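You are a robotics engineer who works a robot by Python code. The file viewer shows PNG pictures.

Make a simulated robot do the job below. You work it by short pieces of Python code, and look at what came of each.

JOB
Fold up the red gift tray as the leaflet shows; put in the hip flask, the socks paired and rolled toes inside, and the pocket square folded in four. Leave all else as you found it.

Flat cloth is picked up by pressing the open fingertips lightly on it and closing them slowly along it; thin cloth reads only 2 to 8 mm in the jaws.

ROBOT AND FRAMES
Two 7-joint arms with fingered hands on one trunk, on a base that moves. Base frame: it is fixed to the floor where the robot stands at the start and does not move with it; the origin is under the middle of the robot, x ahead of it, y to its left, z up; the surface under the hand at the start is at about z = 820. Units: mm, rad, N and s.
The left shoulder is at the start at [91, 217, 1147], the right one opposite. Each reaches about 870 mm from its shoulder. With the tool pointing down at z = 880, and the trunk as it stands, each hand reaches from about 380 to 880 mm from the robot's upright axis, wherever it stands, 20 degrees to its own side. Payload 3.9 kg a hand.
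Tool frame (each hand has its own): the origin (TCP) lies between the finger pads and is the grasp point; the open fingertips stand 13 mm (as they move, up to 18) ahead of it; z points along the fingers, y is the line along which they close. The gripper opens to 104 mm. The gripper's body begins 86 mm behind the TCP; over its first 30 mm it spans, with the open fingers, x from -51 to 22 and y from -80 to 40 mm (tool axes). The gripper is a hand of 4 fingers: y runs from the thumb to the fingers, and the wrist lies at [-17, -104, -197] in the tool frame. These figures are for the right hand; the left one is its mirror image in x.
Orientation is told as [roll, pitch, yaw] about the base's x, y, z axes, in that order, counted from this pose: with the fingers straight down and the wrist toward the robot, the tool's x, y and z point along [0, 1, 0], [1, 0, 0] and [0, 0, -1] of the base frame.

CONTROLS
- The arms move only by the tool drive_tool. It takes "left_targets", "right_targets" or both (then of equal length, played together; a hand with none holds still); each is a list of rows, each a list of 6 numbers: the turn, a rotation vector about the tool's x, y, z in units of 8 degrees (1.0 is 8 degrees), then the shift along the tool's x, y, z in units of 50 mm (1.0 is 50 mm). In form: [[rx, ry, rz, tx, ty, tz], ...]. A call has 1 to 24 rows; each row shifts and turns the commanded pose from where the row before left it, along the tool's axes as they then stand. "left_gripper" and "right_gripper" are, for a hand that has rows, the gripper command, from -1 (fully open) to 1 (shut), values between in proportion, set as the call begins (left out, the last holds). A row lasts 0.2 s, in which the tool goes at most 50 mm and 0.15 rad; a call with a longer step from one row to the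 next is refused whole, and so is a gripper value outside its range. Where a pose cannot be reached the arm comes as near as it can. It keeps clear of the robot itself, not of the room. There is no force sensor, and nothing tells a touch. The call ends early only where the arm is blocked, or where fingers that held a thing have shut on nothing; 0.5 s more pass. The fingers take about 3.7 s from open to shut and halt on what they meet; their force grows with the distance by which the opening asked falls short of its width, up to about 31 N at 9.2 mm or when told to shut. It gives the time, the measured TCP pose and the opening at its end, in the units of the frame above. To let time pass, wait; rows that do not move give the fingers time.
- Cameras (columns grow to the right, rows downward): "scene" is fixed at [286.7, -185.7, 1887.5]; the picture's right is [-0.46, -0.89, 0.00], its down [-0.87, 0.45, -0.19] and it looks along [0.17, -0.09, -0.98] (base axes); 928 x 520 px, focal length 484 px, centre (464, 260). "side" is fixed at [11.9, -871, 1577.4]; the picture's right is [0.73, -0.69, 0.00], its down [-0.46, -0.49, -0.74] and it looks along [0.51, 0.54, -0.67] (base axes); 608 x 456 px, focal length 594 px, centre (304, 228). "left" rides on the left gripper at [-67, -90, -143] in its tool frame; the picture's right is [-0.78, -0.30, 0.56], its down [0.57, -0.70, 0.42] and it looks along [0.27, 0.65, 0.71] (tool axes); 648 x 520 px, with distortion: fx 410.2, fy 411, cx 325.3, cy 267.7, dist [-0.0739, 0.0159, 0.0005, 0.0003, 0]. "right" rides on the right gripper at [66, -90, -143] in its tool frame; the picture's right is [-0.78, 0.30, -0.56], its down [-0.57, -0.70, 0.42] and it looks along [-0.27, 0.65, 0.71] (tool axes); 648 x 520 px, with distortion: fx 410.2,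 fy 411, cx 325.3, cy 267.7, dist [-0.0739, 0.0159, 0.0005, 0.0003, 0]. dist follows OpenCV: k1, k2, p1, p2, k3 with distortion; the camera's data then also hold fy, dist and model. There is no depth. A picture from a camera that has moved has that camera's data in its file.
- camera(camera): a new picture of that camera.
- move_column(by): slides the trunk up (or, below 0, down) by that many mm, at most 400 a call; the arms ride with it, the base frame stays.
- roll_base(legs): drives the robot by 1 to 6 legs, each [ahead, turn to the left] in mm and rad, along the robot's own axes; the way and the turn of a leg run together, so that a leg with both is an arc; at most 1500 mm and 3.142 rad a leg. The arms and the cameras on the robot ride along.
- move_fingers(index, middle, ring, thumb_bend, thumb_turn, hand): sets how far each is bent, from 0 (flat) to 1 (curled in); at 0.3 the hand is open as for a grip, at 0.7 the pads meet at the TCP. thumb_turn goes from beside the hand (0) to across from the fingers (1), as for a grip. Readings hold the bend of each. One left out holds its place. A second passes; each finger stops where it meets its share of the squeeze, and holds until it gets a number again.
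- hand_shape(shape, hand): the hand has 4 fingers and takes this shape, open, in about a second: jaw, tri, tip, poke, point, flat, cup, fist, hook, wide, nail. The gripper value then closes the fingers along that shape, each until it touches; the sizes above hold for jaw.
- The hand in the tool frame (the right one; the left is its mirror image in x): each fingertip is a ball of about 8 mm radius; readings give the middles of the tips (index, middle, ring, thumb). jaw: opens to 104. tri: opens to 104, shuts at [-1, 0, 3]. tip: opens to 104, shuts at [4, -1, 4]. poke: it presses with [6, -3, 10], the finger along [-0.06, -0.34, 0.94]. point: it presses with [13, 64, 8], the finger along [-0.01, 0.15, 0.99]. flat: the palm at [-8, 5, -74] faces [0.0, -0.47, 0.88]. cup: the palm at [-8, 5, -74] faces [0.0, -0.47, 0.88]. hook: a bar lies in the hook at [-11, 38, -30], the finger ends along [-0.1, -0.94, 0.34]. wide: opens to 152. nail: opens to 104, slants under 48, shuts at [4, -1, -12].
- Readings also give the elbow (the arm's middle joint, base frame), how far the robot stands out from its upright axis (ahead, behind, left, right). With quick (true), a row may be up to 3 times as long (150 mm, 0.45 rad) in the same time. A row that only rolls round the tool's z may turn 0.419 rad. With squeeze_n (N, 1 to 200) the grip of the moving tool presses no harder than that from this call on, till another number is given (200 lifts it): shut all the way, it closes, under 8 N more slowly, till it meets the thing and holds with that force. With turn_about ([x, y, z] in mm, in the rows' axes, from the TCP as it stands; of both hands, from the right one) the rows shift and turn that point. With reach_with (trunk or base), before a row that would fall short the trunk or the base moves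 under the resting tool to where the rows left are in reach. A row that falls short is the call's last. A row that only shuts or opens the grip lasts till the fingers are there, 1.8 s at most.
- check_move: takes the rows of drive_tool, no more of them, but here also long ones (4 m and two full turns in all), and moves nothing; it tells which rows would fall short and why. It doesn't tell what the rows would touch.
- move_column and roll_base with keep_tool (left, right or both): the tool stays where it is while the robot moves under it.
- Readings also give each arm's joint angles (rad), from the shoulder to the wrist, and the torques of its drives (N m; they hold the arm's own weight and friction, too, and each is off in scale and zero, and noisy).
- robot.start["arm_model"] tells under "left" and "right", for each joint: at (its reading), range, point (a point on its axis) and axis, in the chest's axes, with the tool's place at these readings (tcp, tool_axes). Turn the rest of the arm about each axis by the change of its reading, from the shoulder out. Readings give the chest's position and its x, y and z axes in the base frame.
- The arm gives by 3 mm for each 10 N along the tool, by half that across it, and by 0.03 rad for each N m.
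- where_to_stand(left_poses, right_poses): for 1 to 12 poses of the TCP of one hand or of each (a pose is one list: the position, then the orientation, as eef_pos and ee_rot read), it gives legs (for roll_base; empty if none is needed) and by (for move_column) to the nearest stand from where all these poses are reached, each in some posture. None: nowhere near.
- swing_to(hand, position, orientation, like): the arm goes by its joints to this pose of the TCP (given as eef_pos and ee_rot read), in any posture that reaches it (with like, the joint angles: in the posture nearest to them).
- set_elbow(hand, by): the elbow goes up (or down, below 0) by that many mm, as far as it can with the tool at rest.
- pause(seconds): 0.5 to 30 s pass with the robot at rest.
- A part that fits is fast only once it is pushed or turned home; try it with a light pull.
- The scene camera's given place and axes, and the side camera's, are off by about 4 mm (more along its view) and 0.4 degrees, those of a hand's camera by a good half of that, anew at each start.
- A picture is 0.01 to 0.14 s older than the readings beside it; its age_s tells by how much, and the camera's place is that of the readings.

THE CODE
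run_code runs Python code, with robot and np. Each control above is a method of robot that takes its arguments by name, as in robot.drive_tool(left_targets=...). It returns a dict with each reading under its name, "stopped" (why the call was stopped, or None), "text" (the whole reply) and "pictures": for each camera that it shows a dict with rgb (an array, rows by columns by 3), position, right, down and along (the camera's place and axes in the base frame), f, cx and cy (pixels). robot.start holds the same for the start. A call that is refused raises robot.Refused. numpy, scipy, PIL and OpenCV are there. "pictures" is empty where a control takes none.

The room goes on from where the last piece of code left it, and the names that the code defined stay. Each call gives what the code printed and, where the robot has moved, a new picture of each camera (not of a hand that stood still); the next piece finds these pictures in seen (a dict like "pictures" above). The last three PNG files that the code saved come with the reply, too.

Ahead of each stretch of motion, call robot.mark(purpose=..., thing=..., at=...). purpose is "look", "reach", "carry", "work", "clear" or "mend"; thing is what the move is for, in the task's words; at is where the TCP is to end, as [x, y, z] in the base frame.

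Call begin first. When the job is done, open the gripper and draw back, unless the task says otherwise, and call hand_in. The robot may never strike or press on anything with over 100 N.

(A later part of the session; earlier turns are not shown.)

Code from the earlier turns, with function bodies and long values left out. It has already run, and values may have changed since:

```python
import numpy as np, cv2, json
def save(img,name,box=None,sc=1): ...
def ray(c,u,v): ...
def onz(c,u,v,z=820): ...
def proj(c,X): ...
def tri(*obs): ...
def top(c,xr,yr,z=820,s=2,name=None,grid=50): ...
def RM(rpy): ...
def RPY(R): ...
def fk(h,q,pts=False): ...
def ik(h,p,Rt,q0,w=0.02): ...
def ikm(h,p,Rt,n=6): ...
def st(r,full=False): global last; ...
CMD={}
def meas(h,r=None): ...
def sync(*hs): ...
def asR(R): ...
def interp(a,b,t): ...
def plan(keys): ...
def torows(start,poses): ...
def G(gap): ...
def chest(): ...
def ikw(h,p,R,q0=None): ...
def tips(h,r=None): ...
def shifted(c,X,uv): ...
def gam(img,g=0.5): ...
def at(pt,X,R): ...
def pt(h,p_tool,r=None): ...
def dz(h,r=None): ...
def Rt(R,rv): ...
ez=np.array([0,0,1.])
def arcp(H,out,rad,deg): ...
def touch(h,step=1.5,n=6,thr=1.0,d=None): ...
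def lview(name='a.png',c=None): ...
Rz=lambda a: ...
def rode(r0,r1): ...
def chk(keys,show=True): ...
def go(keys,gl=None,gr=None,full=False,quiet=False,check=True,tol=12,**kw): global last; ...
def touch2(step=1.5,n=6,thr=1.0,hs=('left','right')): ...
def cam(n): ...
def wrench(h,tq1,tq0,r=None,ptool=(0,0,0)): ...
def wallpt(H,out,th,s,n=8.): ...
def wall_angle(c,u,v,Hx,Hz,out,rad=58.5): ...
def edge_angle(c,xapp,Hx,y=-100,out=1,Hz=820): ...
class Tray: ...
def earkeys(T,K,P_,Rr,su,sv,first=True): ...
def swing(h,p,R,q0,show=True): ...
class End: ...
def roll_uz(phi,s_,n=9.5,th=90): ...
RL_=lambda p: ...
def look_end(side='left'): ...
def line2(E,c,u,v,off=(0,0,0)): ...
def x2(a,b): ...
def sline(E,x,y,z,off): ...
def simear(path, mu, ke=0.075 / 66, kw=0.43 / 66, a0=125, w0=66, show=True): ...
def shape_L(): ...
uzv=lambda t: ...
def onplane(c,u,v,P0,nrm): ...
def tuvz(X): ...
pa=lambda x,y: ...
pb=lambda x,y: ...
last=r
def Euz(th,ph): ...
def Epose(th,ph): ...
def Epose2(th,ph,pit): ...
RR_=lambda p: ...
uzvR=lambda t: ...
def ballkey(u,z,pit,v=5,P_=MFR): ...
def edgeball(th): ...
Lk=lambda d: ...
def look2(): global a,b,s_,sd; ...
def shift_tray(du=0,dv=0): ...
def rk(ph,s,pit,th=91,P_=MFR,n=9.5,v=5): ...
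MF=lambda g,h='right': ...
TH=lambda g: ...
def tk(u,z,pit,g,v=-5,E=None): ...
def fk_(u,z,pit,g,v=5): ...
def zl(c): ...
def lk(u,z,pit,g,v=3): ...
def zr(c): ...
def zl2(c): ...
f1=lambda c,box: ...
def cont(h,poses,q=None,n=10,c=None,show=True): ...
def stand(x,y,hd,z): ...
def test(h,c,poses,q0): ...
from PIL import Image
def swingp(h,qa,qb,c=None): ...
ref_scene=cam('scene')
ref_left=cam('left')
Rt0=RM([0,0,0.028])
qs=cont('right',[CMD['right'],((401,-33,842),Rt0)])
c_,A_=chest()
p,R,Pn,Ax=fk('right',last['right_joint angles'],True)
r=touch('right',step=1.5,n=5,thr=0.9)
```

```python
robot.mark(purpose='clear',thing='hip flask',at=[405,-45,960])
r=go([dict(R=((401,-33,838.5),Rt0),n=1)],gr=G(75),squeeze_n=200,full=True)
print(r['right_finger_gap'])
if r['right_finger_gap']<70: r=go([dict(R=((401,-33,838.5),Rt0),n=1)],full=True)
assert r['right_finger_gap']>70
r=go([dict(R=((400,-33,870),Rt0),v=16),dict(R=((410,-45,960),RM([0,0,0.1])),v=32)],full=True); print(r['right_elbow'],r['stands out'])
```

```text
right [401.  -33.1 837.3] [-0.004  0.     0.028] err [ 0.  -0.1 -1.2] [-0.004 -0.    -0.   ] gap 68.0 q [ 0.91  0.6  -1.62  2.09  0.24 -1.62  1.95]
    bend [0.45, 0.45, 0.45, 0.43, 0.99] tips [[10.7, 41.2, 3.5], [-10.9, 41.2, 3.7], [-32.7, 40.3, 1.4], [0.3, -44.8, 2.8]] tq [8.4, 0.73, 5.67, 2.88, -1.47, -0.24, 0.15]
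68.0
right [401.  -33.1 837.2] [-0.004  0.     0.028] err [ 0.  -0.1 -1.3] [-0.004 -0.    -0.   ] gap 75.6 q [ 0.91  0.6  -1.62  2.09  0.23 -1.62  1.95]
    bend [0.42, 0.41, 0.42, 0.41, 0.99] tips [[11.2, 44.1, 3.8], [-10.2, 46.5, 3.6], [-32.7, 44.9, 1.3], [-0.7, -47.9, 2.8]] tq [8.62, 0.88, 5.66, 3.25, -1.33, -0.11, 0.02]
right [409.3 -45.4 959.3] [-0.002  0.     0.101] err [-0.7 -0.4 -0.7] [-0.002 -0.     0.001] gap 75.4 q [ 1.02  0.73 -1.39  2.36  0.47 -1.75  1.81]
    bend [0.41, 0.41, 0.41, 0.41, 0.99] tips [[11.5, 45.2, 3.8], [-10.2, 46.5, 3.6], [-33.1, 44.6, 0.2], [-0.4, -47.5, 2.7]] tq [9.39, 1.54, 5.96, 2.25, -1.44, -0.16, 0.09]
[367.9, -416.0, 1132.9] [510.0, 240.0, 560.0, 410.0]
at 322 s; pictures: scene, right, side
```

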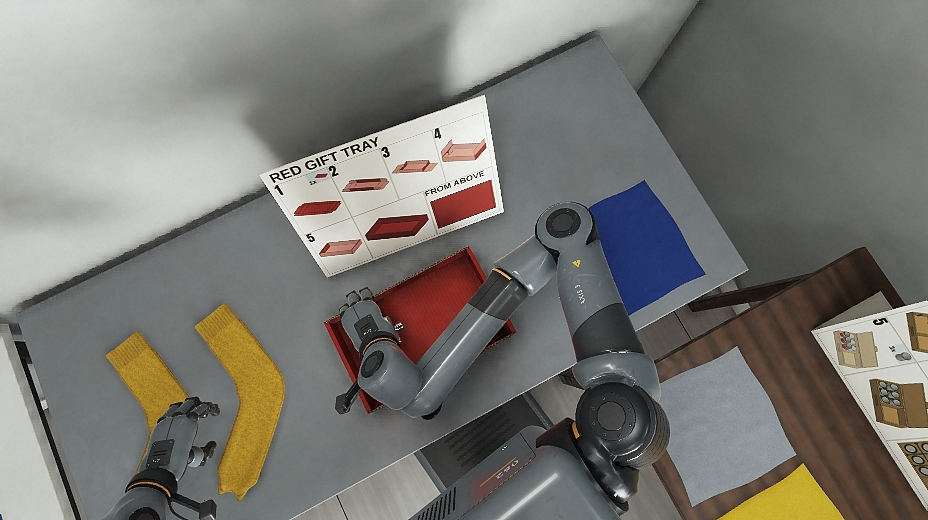

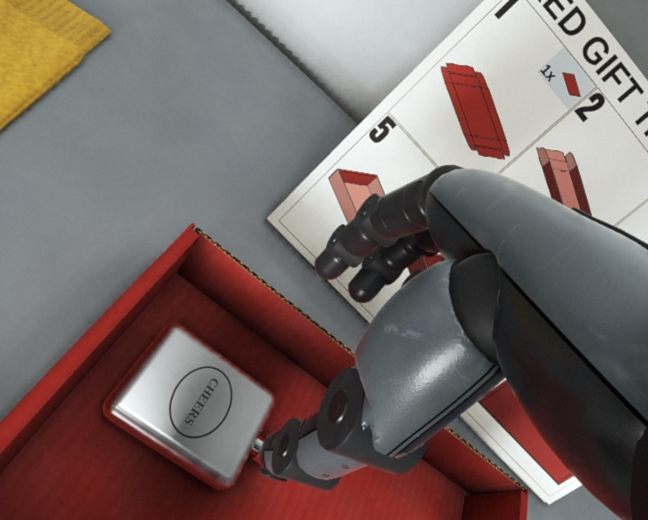

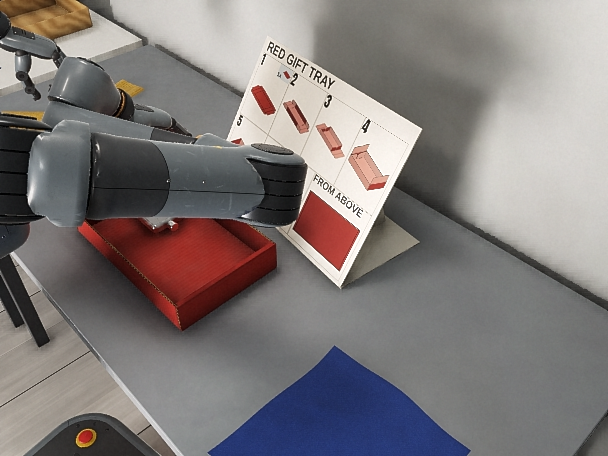

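```python
top(ref_scene,(220,720),(130,680),z=824,s=2,name='a.png')
top(ref_left,(200,560),(130,560),z=821,s=2.4,name='b.png')
s2=cam('left'); top(s2,(300,720),(130,560),z=821,s=2.4,name='c.png')
```

```text
at 322 s; pictures: a.png, b.png, c.png
```

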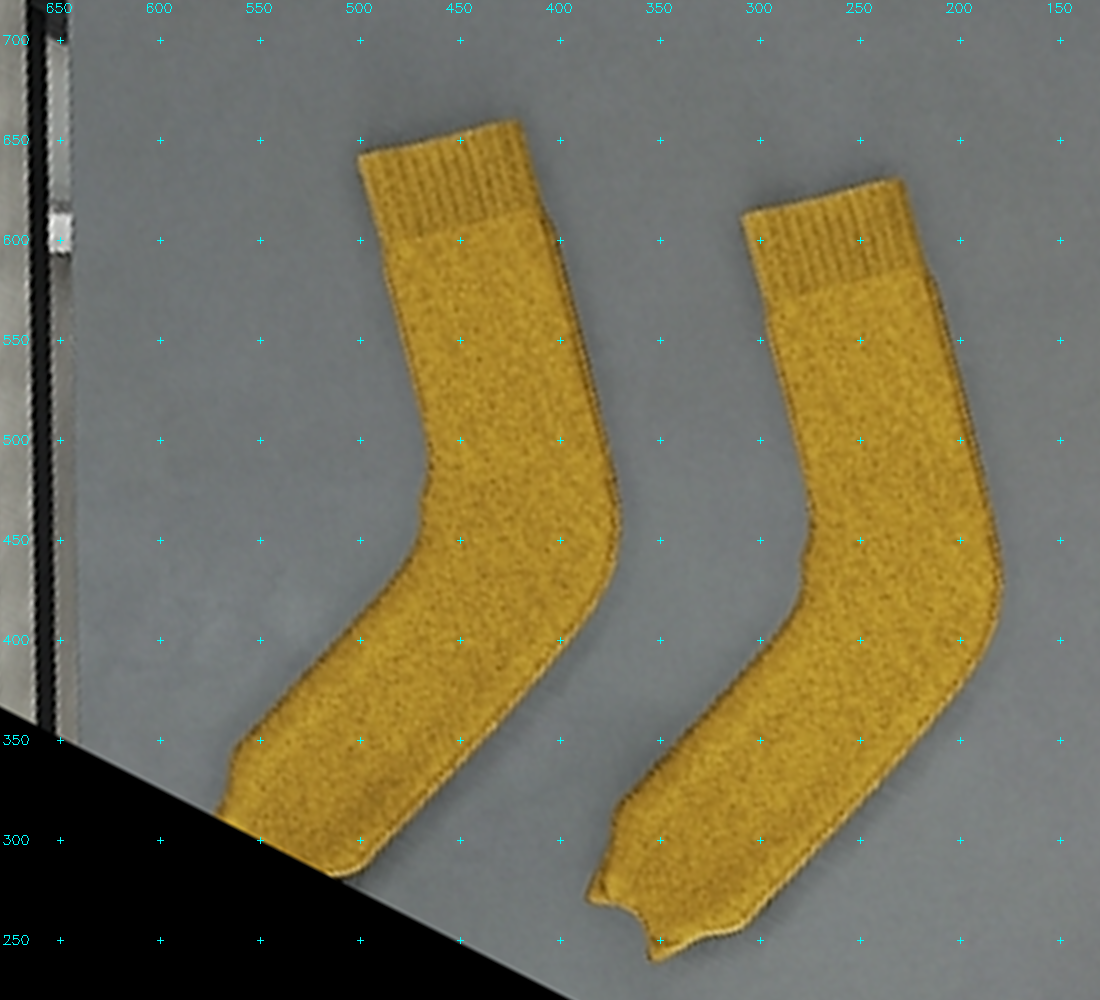

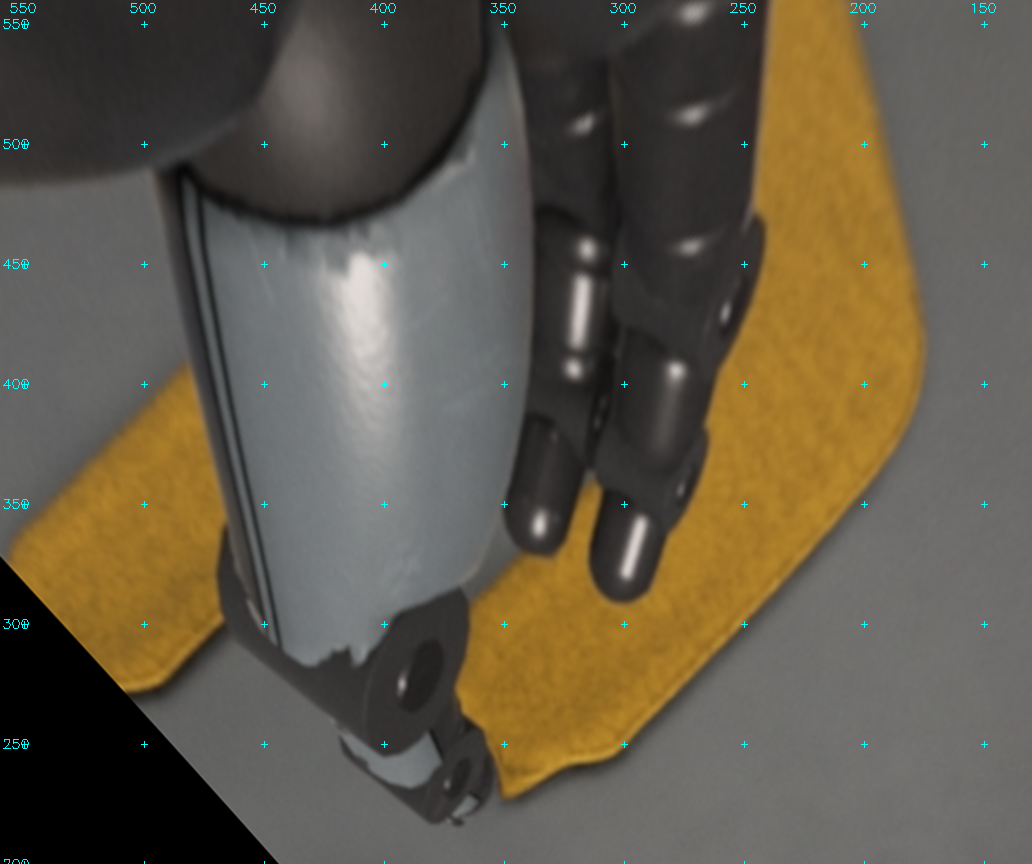

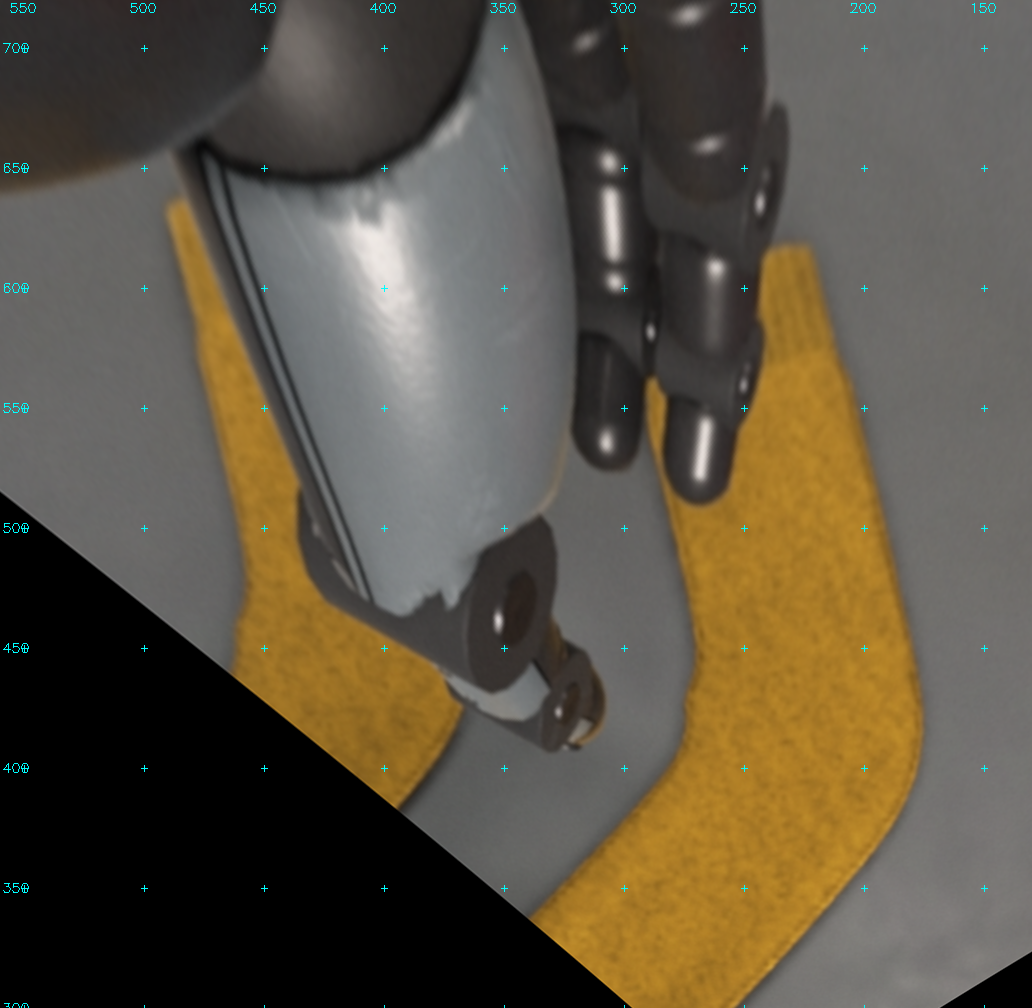

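```python
print(last['trunk travel left (down, up)'])
dF=np.array([np.cos(-0.742),np.sin(-0.742),0]); dL=np.array([np.cos(0.218),np.sin(0.218),0])
toeL=np.array([247,363,0.]); 
def PF(u,z,pitch,yaw=-0.742): return (toeL+u*dF+z*ez,RM([0,pitch,yaw]))
heelR=np.array([407,222,0.])
def PL(u,z,pitch,yaw=0.218): return (heelR+u*dL+z*ez,RM([0,pitch,yaw]))
Lpair=[((308,526,836),[0,0,-0.742]),((280,420,975),[0,0,-0.742]),((246,215,965),[0,0,-0.742]),((278,335,840),[0,0,-0.742])]
Rpair=[((601,456,838),[0,0,0.218]),((570,350,975),[0,0,0.218]),((540,145,965),[0,0,0.218]),((571,265,842),[0,0,0.218])]
Lflip=[PF(25,840,-0.3),PF(60,880,0.3),PF(95,860,0.9),PF(80,900,0),PF(65,850,-0.7),PF(100,875,0.2),PF(140,865,1.0),PF(140,900,0),PF(135,855,-0.7),PF(190,885,0.2,-0.3),PL(45,875,1.0)]
Rflip=[PL(45,860,-0.7),PL(90,885,0.2),PL(135,875,1.0),PL(135,910,0),PL(135,865,-0.7),PL(180,885,0.2),PL(210,875,1.0)]
def show(h,c,poses,q0):
    for o_ in test(h,c,poses,q0): print('   ',o_)
for s_ in [(-130,290,0.35,1228),(-110,270,0.2,1280)]:
    c=stand(*s_); print(s_)
    print(' L B1'); show('left',c,Lpair+Lflip,last['left_joint angles'])
    print(' L B2'); show('left',c,Lpair+Lflip,[0.8,1.2,-1.0,2.0,0.5,-1.0,1.5])
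    print(' R'); show('right',c,Rpair+Rflip,last['right_joint angles'])
```

```text
[-681.0, 259.0]
(-130, 290, 0.35, 1228)
 L B1
    ([1.46, 1.01, -2.1, 1.71, -0.79, 0.13, 2.26], 0.001, 0.46)
    ([1.35, 1.1, -1.56, 2.35, 0.96, -0.72, 0.69], 0.001, 0.16)
    ([1.24, 0.4, -1.47, 2.15, 0.66, -1.15, 1.03], 0.0, 0.36)
    ([0.69, 0.59, -1.32, 2.04, 0.49, -0.98, 0.52], 0.0, 0.48)
    ([0.5, 0.76, -1.33, 2.09, 0.14, -0.58, 0.63], 0.0, 0.42)
    ([1.17, 0.49, -1.46, 1.92, 0.97, -1.15, 0.65], 0.0, 0.59)
    ([1.5, -0.12, -1.62, 0.99, 1.65, -1.47, 0.3], 0.001, 0.28)
    ([0.89, 0.54, -1.3, 2.03, 0.63, -1.05, 0.59], 0.0, 0.48)
    ([0.15, 0.56, -1.09, 1.9, -0.0, -0.13, 0.39], 0.0, 0.61)
    ([1.08, 0.4, -1.39, 1.82, 0.86, -1.12, 0.6], 0.0, 0.69)
    ([1.49, -0.4, -1.54, 0.52, 1.6, -1.58, 0.11], 0.089, 0.0)
    ([1.01, 0.38, -1.33, 1.81, 0.7, -1.0, 0.6], 0.0, 0.7)
    ([0.26, 0.35, -1.1, 1.73, 0.07, -0.19, 0.33], 0.0, 0.75)
    ([1.32, 0.12, -1.5, 1.46, 0.89, -1.13, 1.1], 0.0, 0.53)
    ([1.48, -0.34, -1.26, 0.37, 1.59, -1.47, 0.85], 0.27, 0.07)
 L B2
    ([0.65, 0.99, -1.11, 2.01, 1.0, -0.75, 0.03], 0.0, 0.5)
    ([0.61, 0.73, -0.84, 2.31, 0.85, -1.3, 0.28], 0.0, 0.2)
    ([1.14, 0.37, -1.41, 2.14, 0.63, -1.22, 0.95], 0.0, 0.37)
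    ([0.67, 0.58, -1.3, 2.04, 0.49, -0.99, 0.49], 0.0, 0.48)
    ([0.49, 0.75, -1.32, 2.09, 0.15, -0.58, 0.61], 0.0, 0.42)
    ([1.17, 0.49, -1.46, 1.92, 0.97, -1.15, 0.65], 0.0, 0.59)
    ([1.5, -0.12, -1.62, 0.99, 1.65, -1.47, 0.3], 0.001, 0.28)
    ([0.89, 0.54, -1.3, 2.03, 0.63, -1.05, 0.59], 0.0, 0.48)
    ([0.15, 0.56, -1.09, 1.9, -0.0, -0.13, 0.39], 0.0, 0.61)
    ([1.08, 0.4, -1.39, 1.82, 0.86, -1.12, 0.6], 0.0, 0.69)
    ([1.49, -0.4, -1.54, 0.52, 1.6, -1.58, 0.11], 0.089, 0.0)
    ([1.01, 0.38, -1.33, 1.81, 0.7, -1.0, 0.6], 0.0, 0.7)
    ([0.26, 0.35, -1.1, 1.73, 0.07, -0.19, 0.33], 0.0, 0.75)
    ([1.32, 0.12, -1.5, 1.46, 0.89, -1.13, 1.1], 0.0, 0.53)
    ([1.48, -0.34, -1.26, 0.37, 1.59, -1.47, 0.85], 0.27, 0.07)
 R
    ([1.05, 0.42, -1.23, 0.97, 0.6, -0.93, 1.17], 0.0, 0.82)
    ([1.13, 1.02, -1.25, 1.71, 0.81, -1.12, 1.25], 0.0, 0.8)
    ([0.66, 1.57, -0.96, 2.02, 0.89, -0.84, 1.08], 0.0, 0.49)
    ([0.71, 1.0, -1.07, 1.61, 0.55, -0.91, 1.16], 0.0, 0.91)
    ([-0.13, 0.92, -0.69, 1.89, -1.02, -0.79, 1.89], 0.0, 0.63)
    ([0.7, 1.2, -1.01, 1.92, 0.83, -1.13, 1.12], 0.0, 0.59)
    ([1.25, 0.44, -1.25, 0.37, 1.59, -1.63, 0.28], 0.054, 0.34)
    ([0.69, 1.18, -1.0, 1.88, 0.63, -1.03, 1.18], 0.0, 0.63)
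    ([0.11, 0.84, -0.69, 1.66, -0.89, -0.69, 1.83], 0.0, 0.86)
    ([0.86, 0.98, -1.02, 1.51, 0.92, -1.1, 0.9], 0.0, 0.9)
    ([1.29, 0.45, -1.26, 0.37, 1.58, -1.55, 0.28], 0.249, 0.33)
(-110, 270, 0.2, 1280)
 L B1
    ([1.16, 1.24, -2.0, 1.77, -0.72, 0.04, 2.01], 0.0, 0.57)
    ([1.33, 1.35, -1.85, 2.44, 0.57, -0.55, 0.92], 0.001, 0.07)
    ([0.75, 0.51, -1.36, 2.25, 0.35, -1.3, 0.85], 0.0, 0.26)
    ([0.35, 0.72, -1.17, 2.08, 0.32, -0.91, 0.44], 0.0, 0.43)
    ([0.26, 0.91, -1.26, 2.05, -0.16, -0.42, 0.83], 0.0, 0.46)
    ([0.87, 0.68, -1.39, 2.04, 0.74, -1.17, 0.65], 0.0, 0.47)
    ([1.35, 0.17, -1.67, 1.3, 1.54, -1.38, 0.46], 0.0, 0.57)
    ([0.53, 0.68, -1.17, 2.13, 0.44, -1.04, 0.52], 0.0, 0.39)
    ([-0.11, 0.61, -0.93, 1.88, 0.01, 0.02, 0.26], 0.0, 0.63)
    ([0.77, 0.58, -1.3, 1.94, 0.64, -1.14, 0.58], 0.0, 0.57)
    ([1.34, -0.18, -1.61, 0.7, 1.59, -1.53, 0.21], 0.002, 0.22)
    ([0.71, 0.55, -1.24, 1.94, 0.5, -1.01, 0.57], 0.0, 0.58)
    ([0.03, 0.43, -0.95, 1.75, 0.08, -0.07, 0.19], 0.0, 0.76)
    ([1.01, 0.33, -1.41, 1.63, 0.63, -1.21, 1.12], 0.0, 0.73)
    ([1.34, -0.2, -1.3, 0.37, 1.59, -1.45, 0.82], 0.155, 0.2)
 L B2
    ([0.53, 1.23, -1.22, 2.04, 0.86, -0.48, 0.16], 0.0, 0.47)
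    ([0.06, 0.54, -0.53, 2.4, 0.6, -1.44, -0.04], 0.001, 0.11)
    ([0.47, 0.35, -1.2, 2.22, 0.24, -1.42, 0.58], 0.0, 0.29)
    ([0.21, 0.62, -1.04, 2.07, 0.32, -0.98, 0.28], 0.0, 0.44)
    ([0.22, 0.89, -1.22, 2.06, -0.11, -0.43, 0.75], 0.0, 0.45)
    ([0.86, 0.68, -1.39, 2.04, 0.74, -1.18, 0.65], 0.0, 0.47)
    ([1.35, 0.17, -1.67, 1.3, 1.54, -1.38, 0.46], 0.0, 0.57)
    ([0.53, 0.68, -1.17, 2.13, 0.44, -1.04, 0.52], 0.0, 0.39)
    ([-0.11, 0.61, -0.93, 1.88, 0.01, 0.02, 0.26], 0.0, 0.63)
    ([0.77, 0.58, -1.3, 1.94, 0.64, -1.14, 0.58], 0.0, 0.57)
    ([1.34, -0.18, -1.61, 0.7, 1.59, -1.53, 0.21], 0.002, 0.22)
    ([0.71, 0.55, -1.24, 1.94, 0.5, -1.01, 0.57], 0.0, 0.58)
    ([0.03, 0.43, -0.95, 1.75, 0.08, -0.07, 0.19], 0.0, 0.76)
    ([1.01, 0.33, -1.41, 1.63, 0.63, -1.21, 1.12], 0.0, 0.73)
    ([1.34, -0.2, -1.3, 0.37, 1.59, -1.45, 0.82], 0.155, 0.2)
 R
    ([1.28, -0.08, -2.02, 0.38, 1.32, -0.57, 1.18], 0.019, 0.32)
    ([1.19, 0.71, -1.38, 1.52, 0.73, -1.06, 1.29], 0.0, 0.95)
    ([0.8, 1.25, -1.13, 1.91, 0.7, -0.91, 1.11], 0.0, 0.61)
    ([0.76, 0.66, -1.14, 1.36, 0.43, -0.88, 1.11], 0.0, 1.06)
    ([-0.04, 0.62, -0.75, 1.65, -1.23, -0.65, 1.87], 0.0, 0.86)
    ([0.66, 0.79, -0.97, 1.72, 0.61, -1.21, 1.0], 0.0, 0.8)
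    ([1.26, 0.23, -1.31, 0.37, 1.58, -1.51, 0.33], 0.141, 0.33)
    ([0.76, 0.85, -1.1, 1.7, 0.48, -1.04, 1.15], 0.0, 0.82)
    ([0.22, 0.57, -0.79, 1.41, -1.11, -0.6, 1.89], 0.0, 0.97)
    ([0.88, 0.61, -1.01, 1.28, 0.75, -1.1, 0.83], 0.0, 0.91)
    ([1.29, 0.24, -1.33, 0.37, 1.58, -1.43, 0.34], 0.332, 0.33)
at 322 s; pictures: none, as the robot has not moved
```

```python
robot.mark(purpose='reach',thing='socks',at=[308,526,900])
r=robot.roll_base(legs=[[0,1.68]]); st(r,True); sync()
a=cam('right'); b=cam('left')
top(a,(-600,800),(0,1500),z=820,s=0.6,name='a.png',grid=100); top(b,(-600,800),(0,1500),z=820,s=0.6,name='b.png',grid=100)
```

```text
left [-446.4  209.5  978.8] [-0.002 -0.002  1.355] jaw gap 39.1 q [ 1.72  2.07 -2.19  2.09 -1.2   0.48  2.65]
    bend [0.54, 0.55, 0.55, 0.55, 1.0] tips [[-9.3, 27.5, 4.0], [11.1, 28.2, 3.4], [32.2, 28.2, -0.5], [-0.1, -28.8, 3.6]] tq [9.68, -1.18, 7.83, -0.43, 0.82, -0.62, 0.35] elb [-503.9, -201.9, 1314.9]
right [-134.4  284.8  958.8] [-0.002  0.     1.791] jaw gap 75.4 q [ 1.02  0.73 -1.4   2.35  0.47 -1.75  1.81]
    bend [0.41, 0.41, 0.41, 0.41, 0.99] tips [[11.5, 45.2, 3.8], [-10.2, 46.5, 3.6], [-33.1, 44.6, 0.2], [-0.4, -47.5, 2.7]] tq [8.81, 2.69, 6.41, 2.73, -1.46, 0.0, 0.08] elb [238.9, 288.1, 1133.0]
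base [-12.3, -126.0, 1.855] chest [-9.0, -121.6, 1228.4] t 326.7
at 327 s; pictures: scene, right, left, side, a.png, b.png
```

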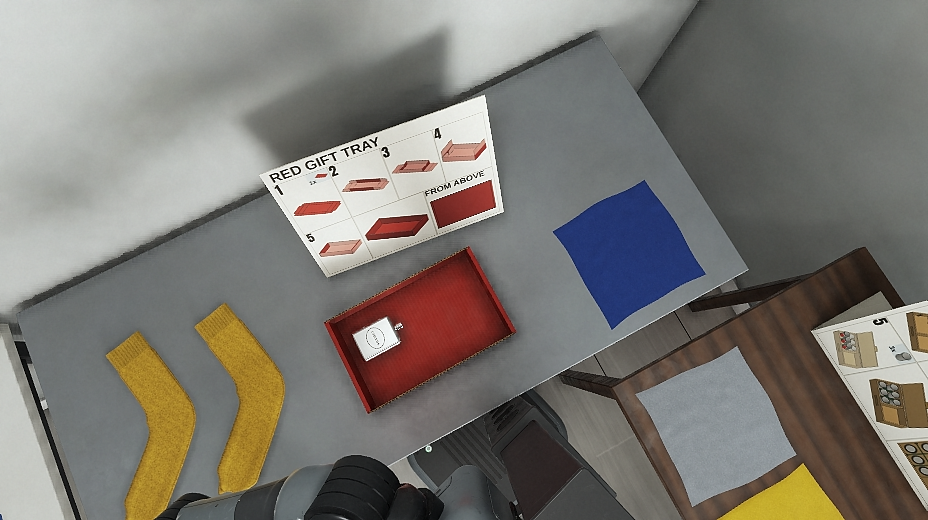

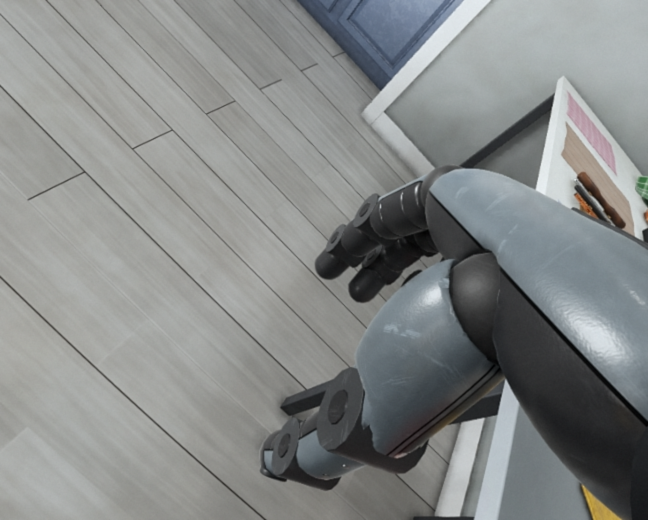

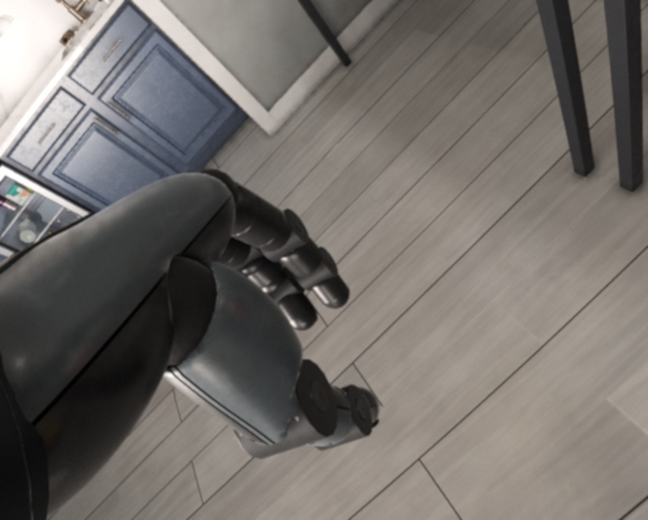

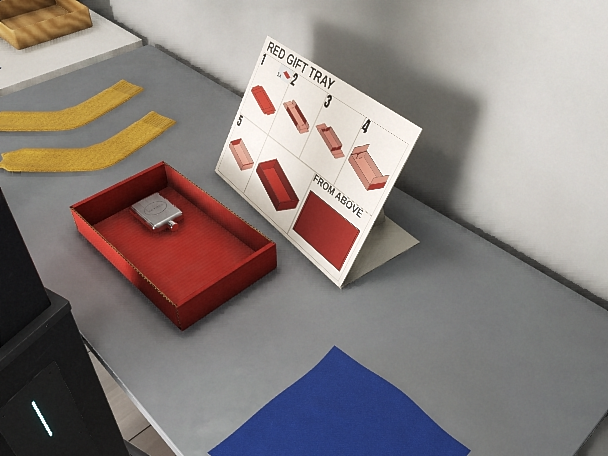

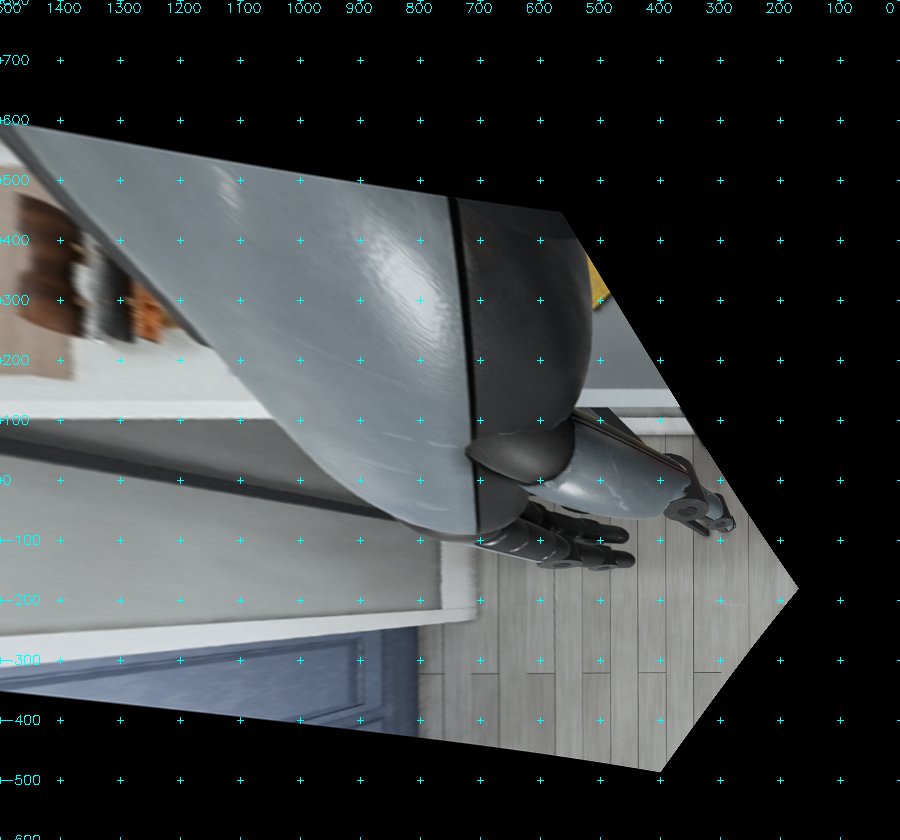

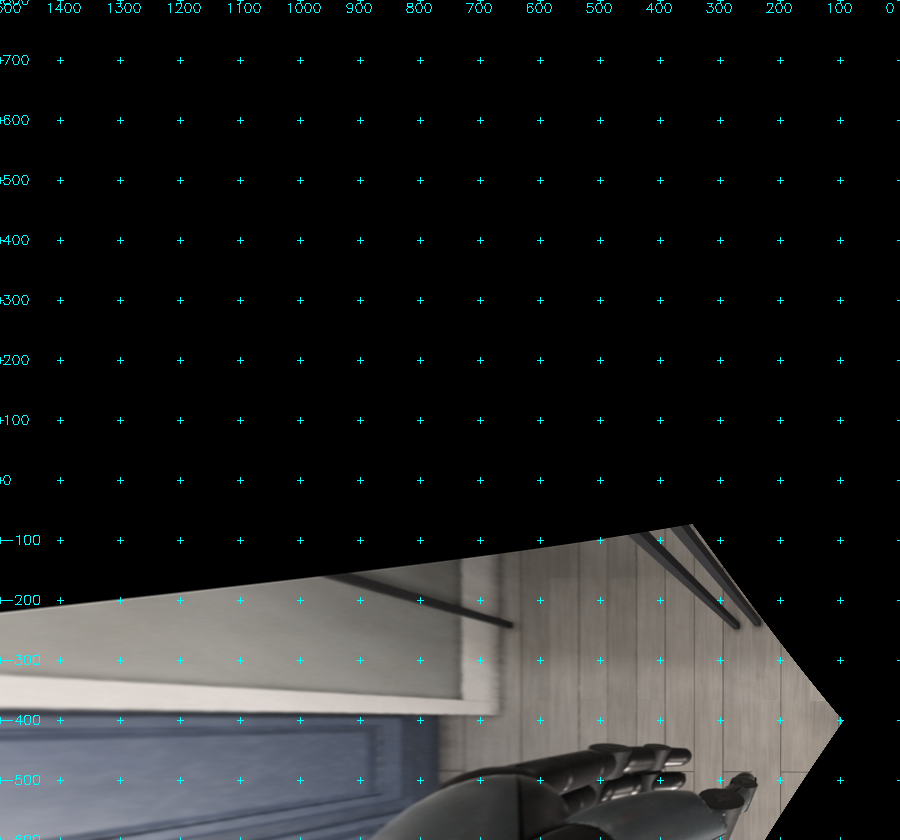

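```python
r=robot.roll_base(legs=[[428,-0.06],[0,-1.05]]); st(r,True); sync()
a=cam('right'); b=cam('left')
top(b,(-100,800),(400,1300),z=820,s=1,name='b.png',grid=100)
```

```text
left [ -6.4 831.6 978.4] [-0.001  0.     0.23 ] jaw gap 39.1 q [ 1.72  2.07 -2.19  2.09 -1.2   0.48  2.65]
    bend [0.54, 0.55, 0.55, 0.55, 1.0] tips [[-9.3, 27.5, 4.0], [11.1, 28.2, 3.4], [32.2, 28.2, -0.5], [-0.1, -28.8, 3.6]] tq [9.2, -0.41, 7.52, -0.48, 0.96, -0.76, 0.27] elb [-401.0, 706.0, 1315.1]
right [197.  581.8 958.4] [-0.002  0.     0.667] jaw gap 75.4 q [ 1.02  0.73 -1.4   2.36  0.46 -1.75  1.81]
    bend [0.41, 0.41, 0.41, 0.41, 0.99] tips [[11.5, 45.2, 3.8], [-10.2, 46.5, 3.6], [-33.1, 44.6, 0.2], [-0.4, -47.5, 2.7]] tq [9.37, 1.51, 6.35, 2.52, -1.36, -0.1, 0.09] elb [361.1, 247.0, 1133.0]
base [-113.6, 294.6, 0.723] chest [-115.6, 294.1, 1228.2] t 332.2
at 332 s; pictures: scene, right, left, side, b.png
```

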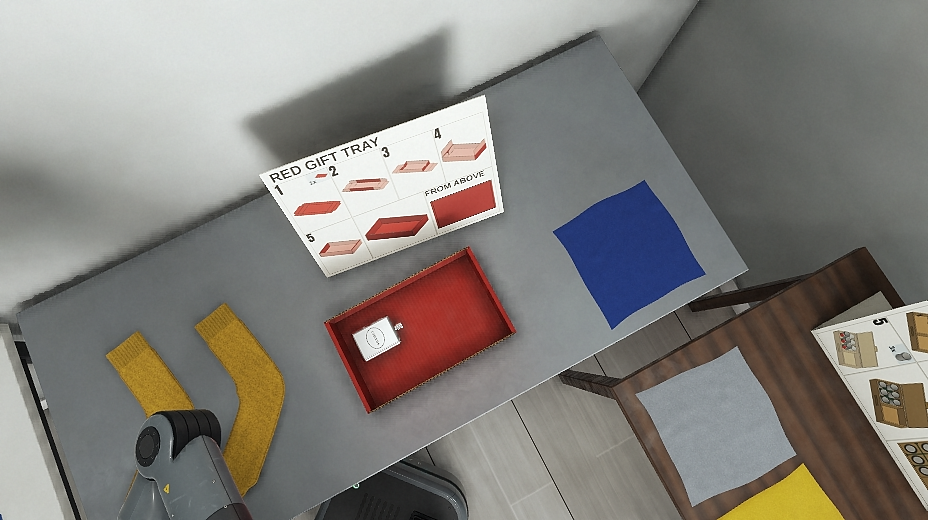

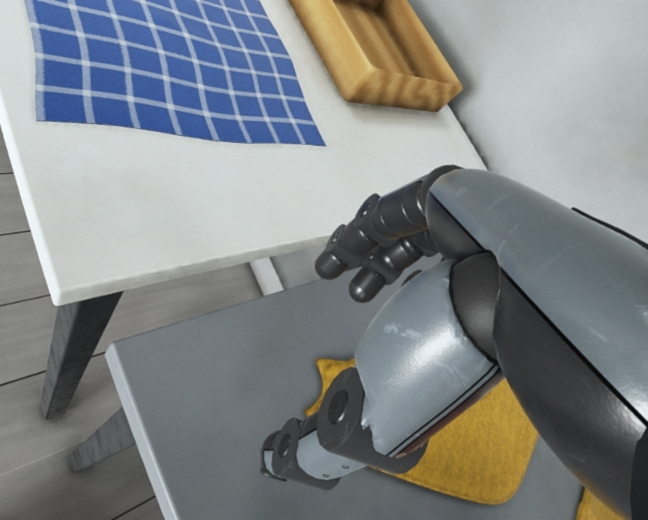

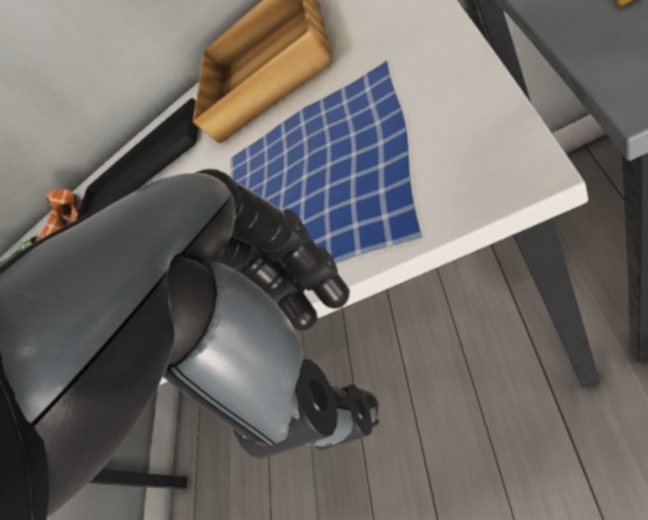

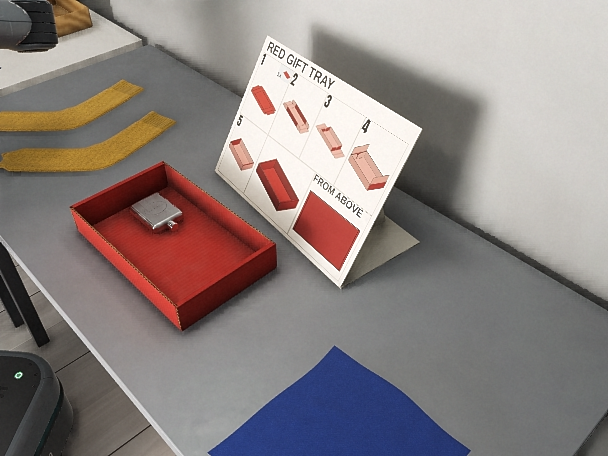

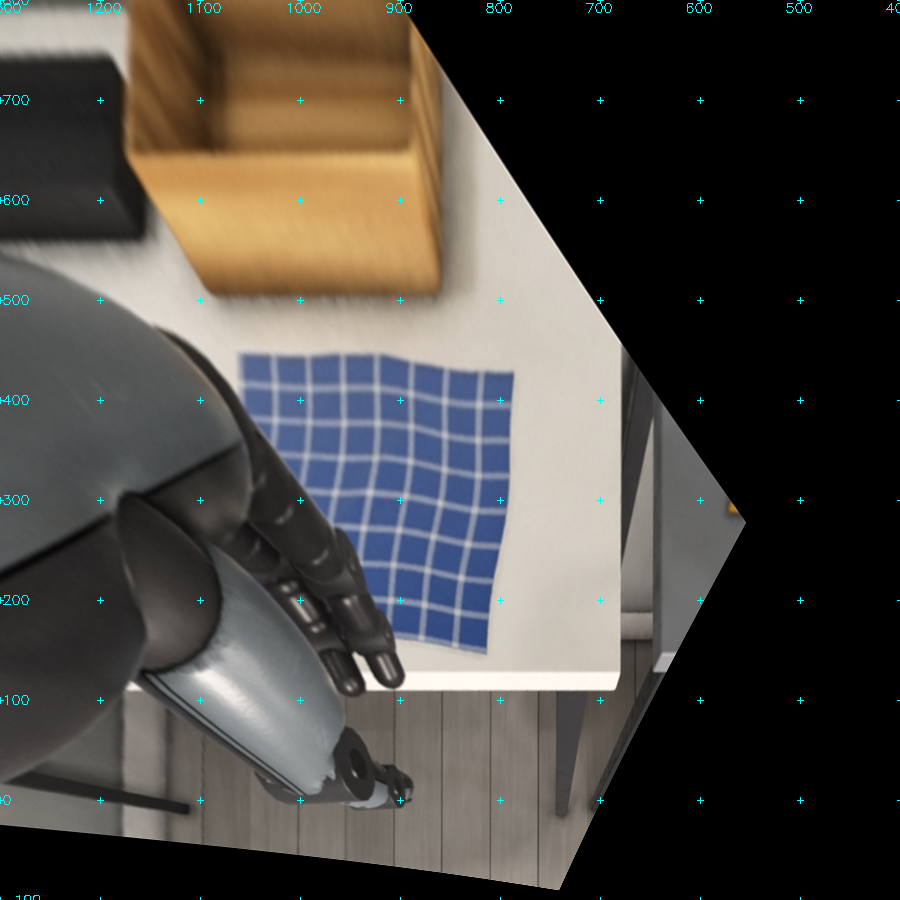

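```python
toeB_pic=a
r=robot.roll_base(legs=[[0,-0.37]]); st(r,True); sync()
top(toeB_pic,(220,420),(440,640),z=824,s=4,name='a.png',grid=20)
RtoeL=RM([0,0,-0.742]); RcufR=RM([0,0,0.218])
ks=[dict(L=((300,535,900),RtoeL),R=((596,455,900),RcufR))]
chk(ks)
cont('left',[CMD['left'],ks[0]['L']]); cont('right',[CMD['right'],ks[0]['R']])
qbl,e,mg=ikw('left',(300,535,895),RtoeL,[0.65,0.99,-1.11,2.01,1.0,-0.75,0.03]); print(qbl.round(2),e,mg)
swingp('left',last['left_joint angles'],qbl)
```

```text
left [184.1 753.5 979. ] [ 0.     0.    -0.146] jaw gap 39.1 q [ 1.72  2.07 -2.19  2.09 -1.2   0.48  2.65]
    bend [0.54, 0.55, 0.55, 0.55, 1.0] tips [[-9.3, 27.5, 4.0], [11.1, 28.2, 3.4], [32.2, 28.2, -0.5], [-0.1, -28.8, 3.6]] tq [8.99, -0.55, 7.34, -0.72, 0.84, -0.68, 0.35] elb [-229.9, 782.1, 1315.0]
right [281.3 446.5 958.1] [-0.001  0.     0.291] jaw gap 75.4 q [ 1.02  0.73 -1.4   2.36  0.46 -1.75  1.81]
    bend [0.41, 0.41, 0.41, 0.41, 0.99] tips [[11.5, 45.2, 3.8], [-10.2, 46.5, 3.6], [-33.1, 44.6, 0.2], [-0.4, -47.5, 2.7]] tq [9.01, 1.97, 6.69, 2.41, -1.38, 0.08, 0.06] elb [310.0, 75.1, 1132.1]
base [-114.6, 295.2, 0.35] chest [-114.4, 293.6, 1228.2] t 334.1
9 rows; ok
left [300. 535. 900.] [-1.15  2.57  0.72  2.21  1.09 -0.06  0.58] err 0.1 margin 0.00
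right [596. 455. 900.] [ 1.1   0.61 -1.25  1.31  0.65 -1.09  1.26] err 0.0 margin 0.20
[ 0.38  0.91 -0.71  2.19  0.99 -1.07 -0.07] 0.00020102813079950565 0.3217860533117767
  t0.00 tcp [184. 753. 979.] z [ 0. -0. -1.] wrist [  83.  785. 1175.] elbow [-230.  782. 1315.] cam [  86.  700. 1122.]
  t0.12 tcp [ 251.  716. 1007.] z [ 0.19  0.03 -0.98] wrist [ 122.  762. 1183.] elbow [-190.  796. 1321.] cam [ 118.  680. 1126.]
  t0.25 tcp [ 310.  677. 1027.] z [ 0.36  0.03 -0.93] wrist [ 158.  732. 1181.] elbow [-151.  808. 1312.] cam [ 156.  653. 1119.]
  t0.38 tcp [ 357.  645. 1036.] z [ 0.48  0.05 -0.88] wrist [ 188.  701. 1171.] elbow [-115.  817. 1289.] cam [ 191.  623. 1107.]
  t0.50 tcp [ 388.  625. 1029.] z [ 0.52  0.09 -0.85] wrist [ 211.  671. 1158.] elbow [ -87.  820. 1253.] cam [ 220.  595. 1092.]
  t0.62 tcp [ 397.  611. 1004.] z [ 0.46  0.14 -0.88] wrist [ 227.  646. 1143.] elbow [ -69.  817. 1209.] cam [ 235.  572. 1075.]
  t0.75 tcp [384. 595. 964.] z [ 0.33  0.15 -0.93] wrist [ 236.  628. 1127.] elbow [ -63.  807. 1160.] cam [ 233.  556. 1057.]
  t0.88 tcp [350. 570. 923.] z [ 0.16  0.1  -0.98] wrist [ 238.  619. 1110.] elbow [ -68.  790. 1109.] cam [ 216.  546. 1044.]
  t1.00 tcp [300. 535. 895.] z [-0. -0. -1.] wrist [ 234.  618. 1091.] elbow [ -85.  764. 1062.] cam [ 188.  546. 1038.]
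at 334 s; pictures: scene, right, left, side, a.png
```

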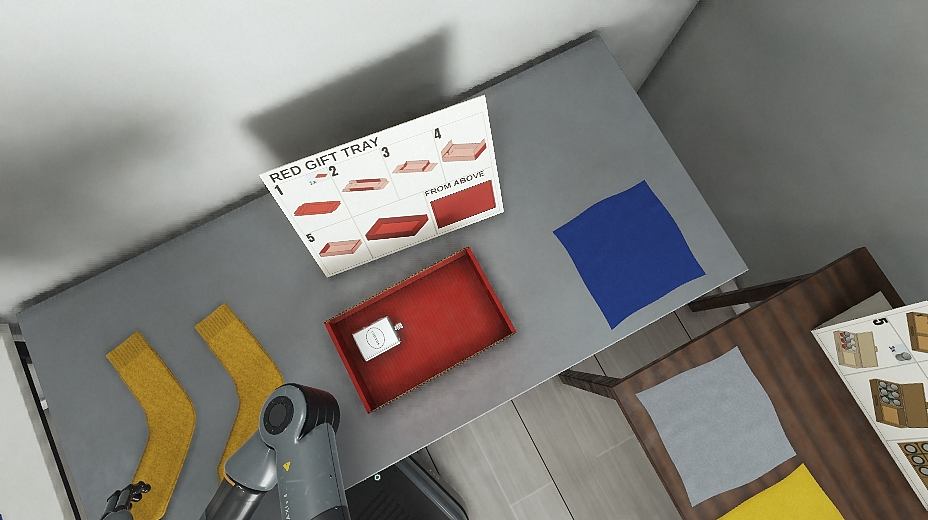

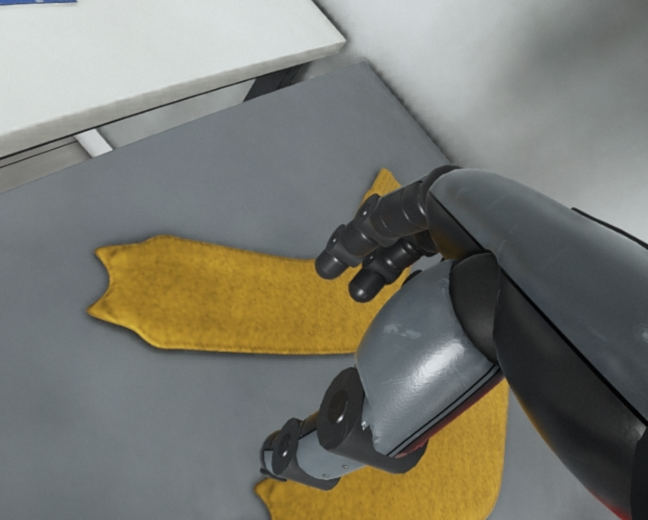

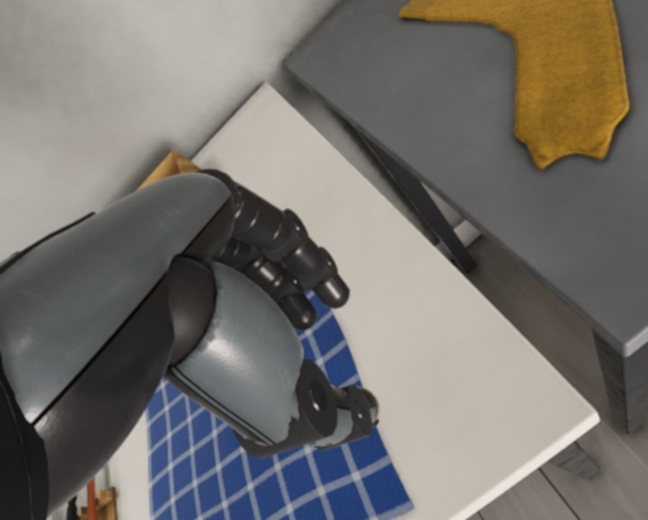

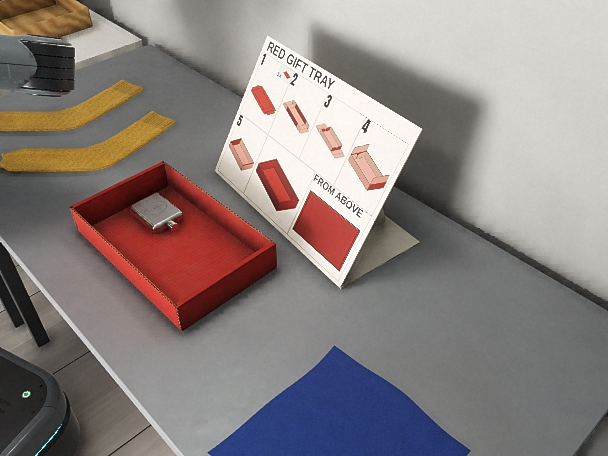

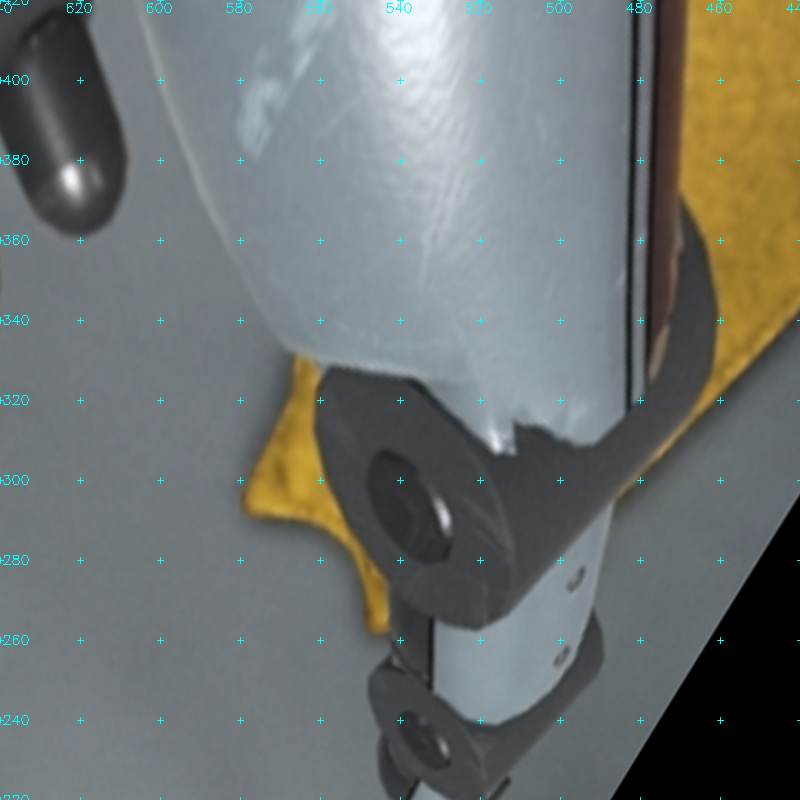

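```python
a=cam('right'); b=cam('left'); picR1=a; picL1=b
ia=top(a,(220,460),(400,620),z=825,s=3.5,grid=20); ib=top(b,(220,460),(400,620),z=822,s=3.5,grid=20)
Image.fromarray(np.hstack([ia,ib])).save('a.png')
save(a['rgb'],'b.png',box=(60,190,260,380),sc=5)
```

```text
at 334 s; pictures: a.png, b.png
```

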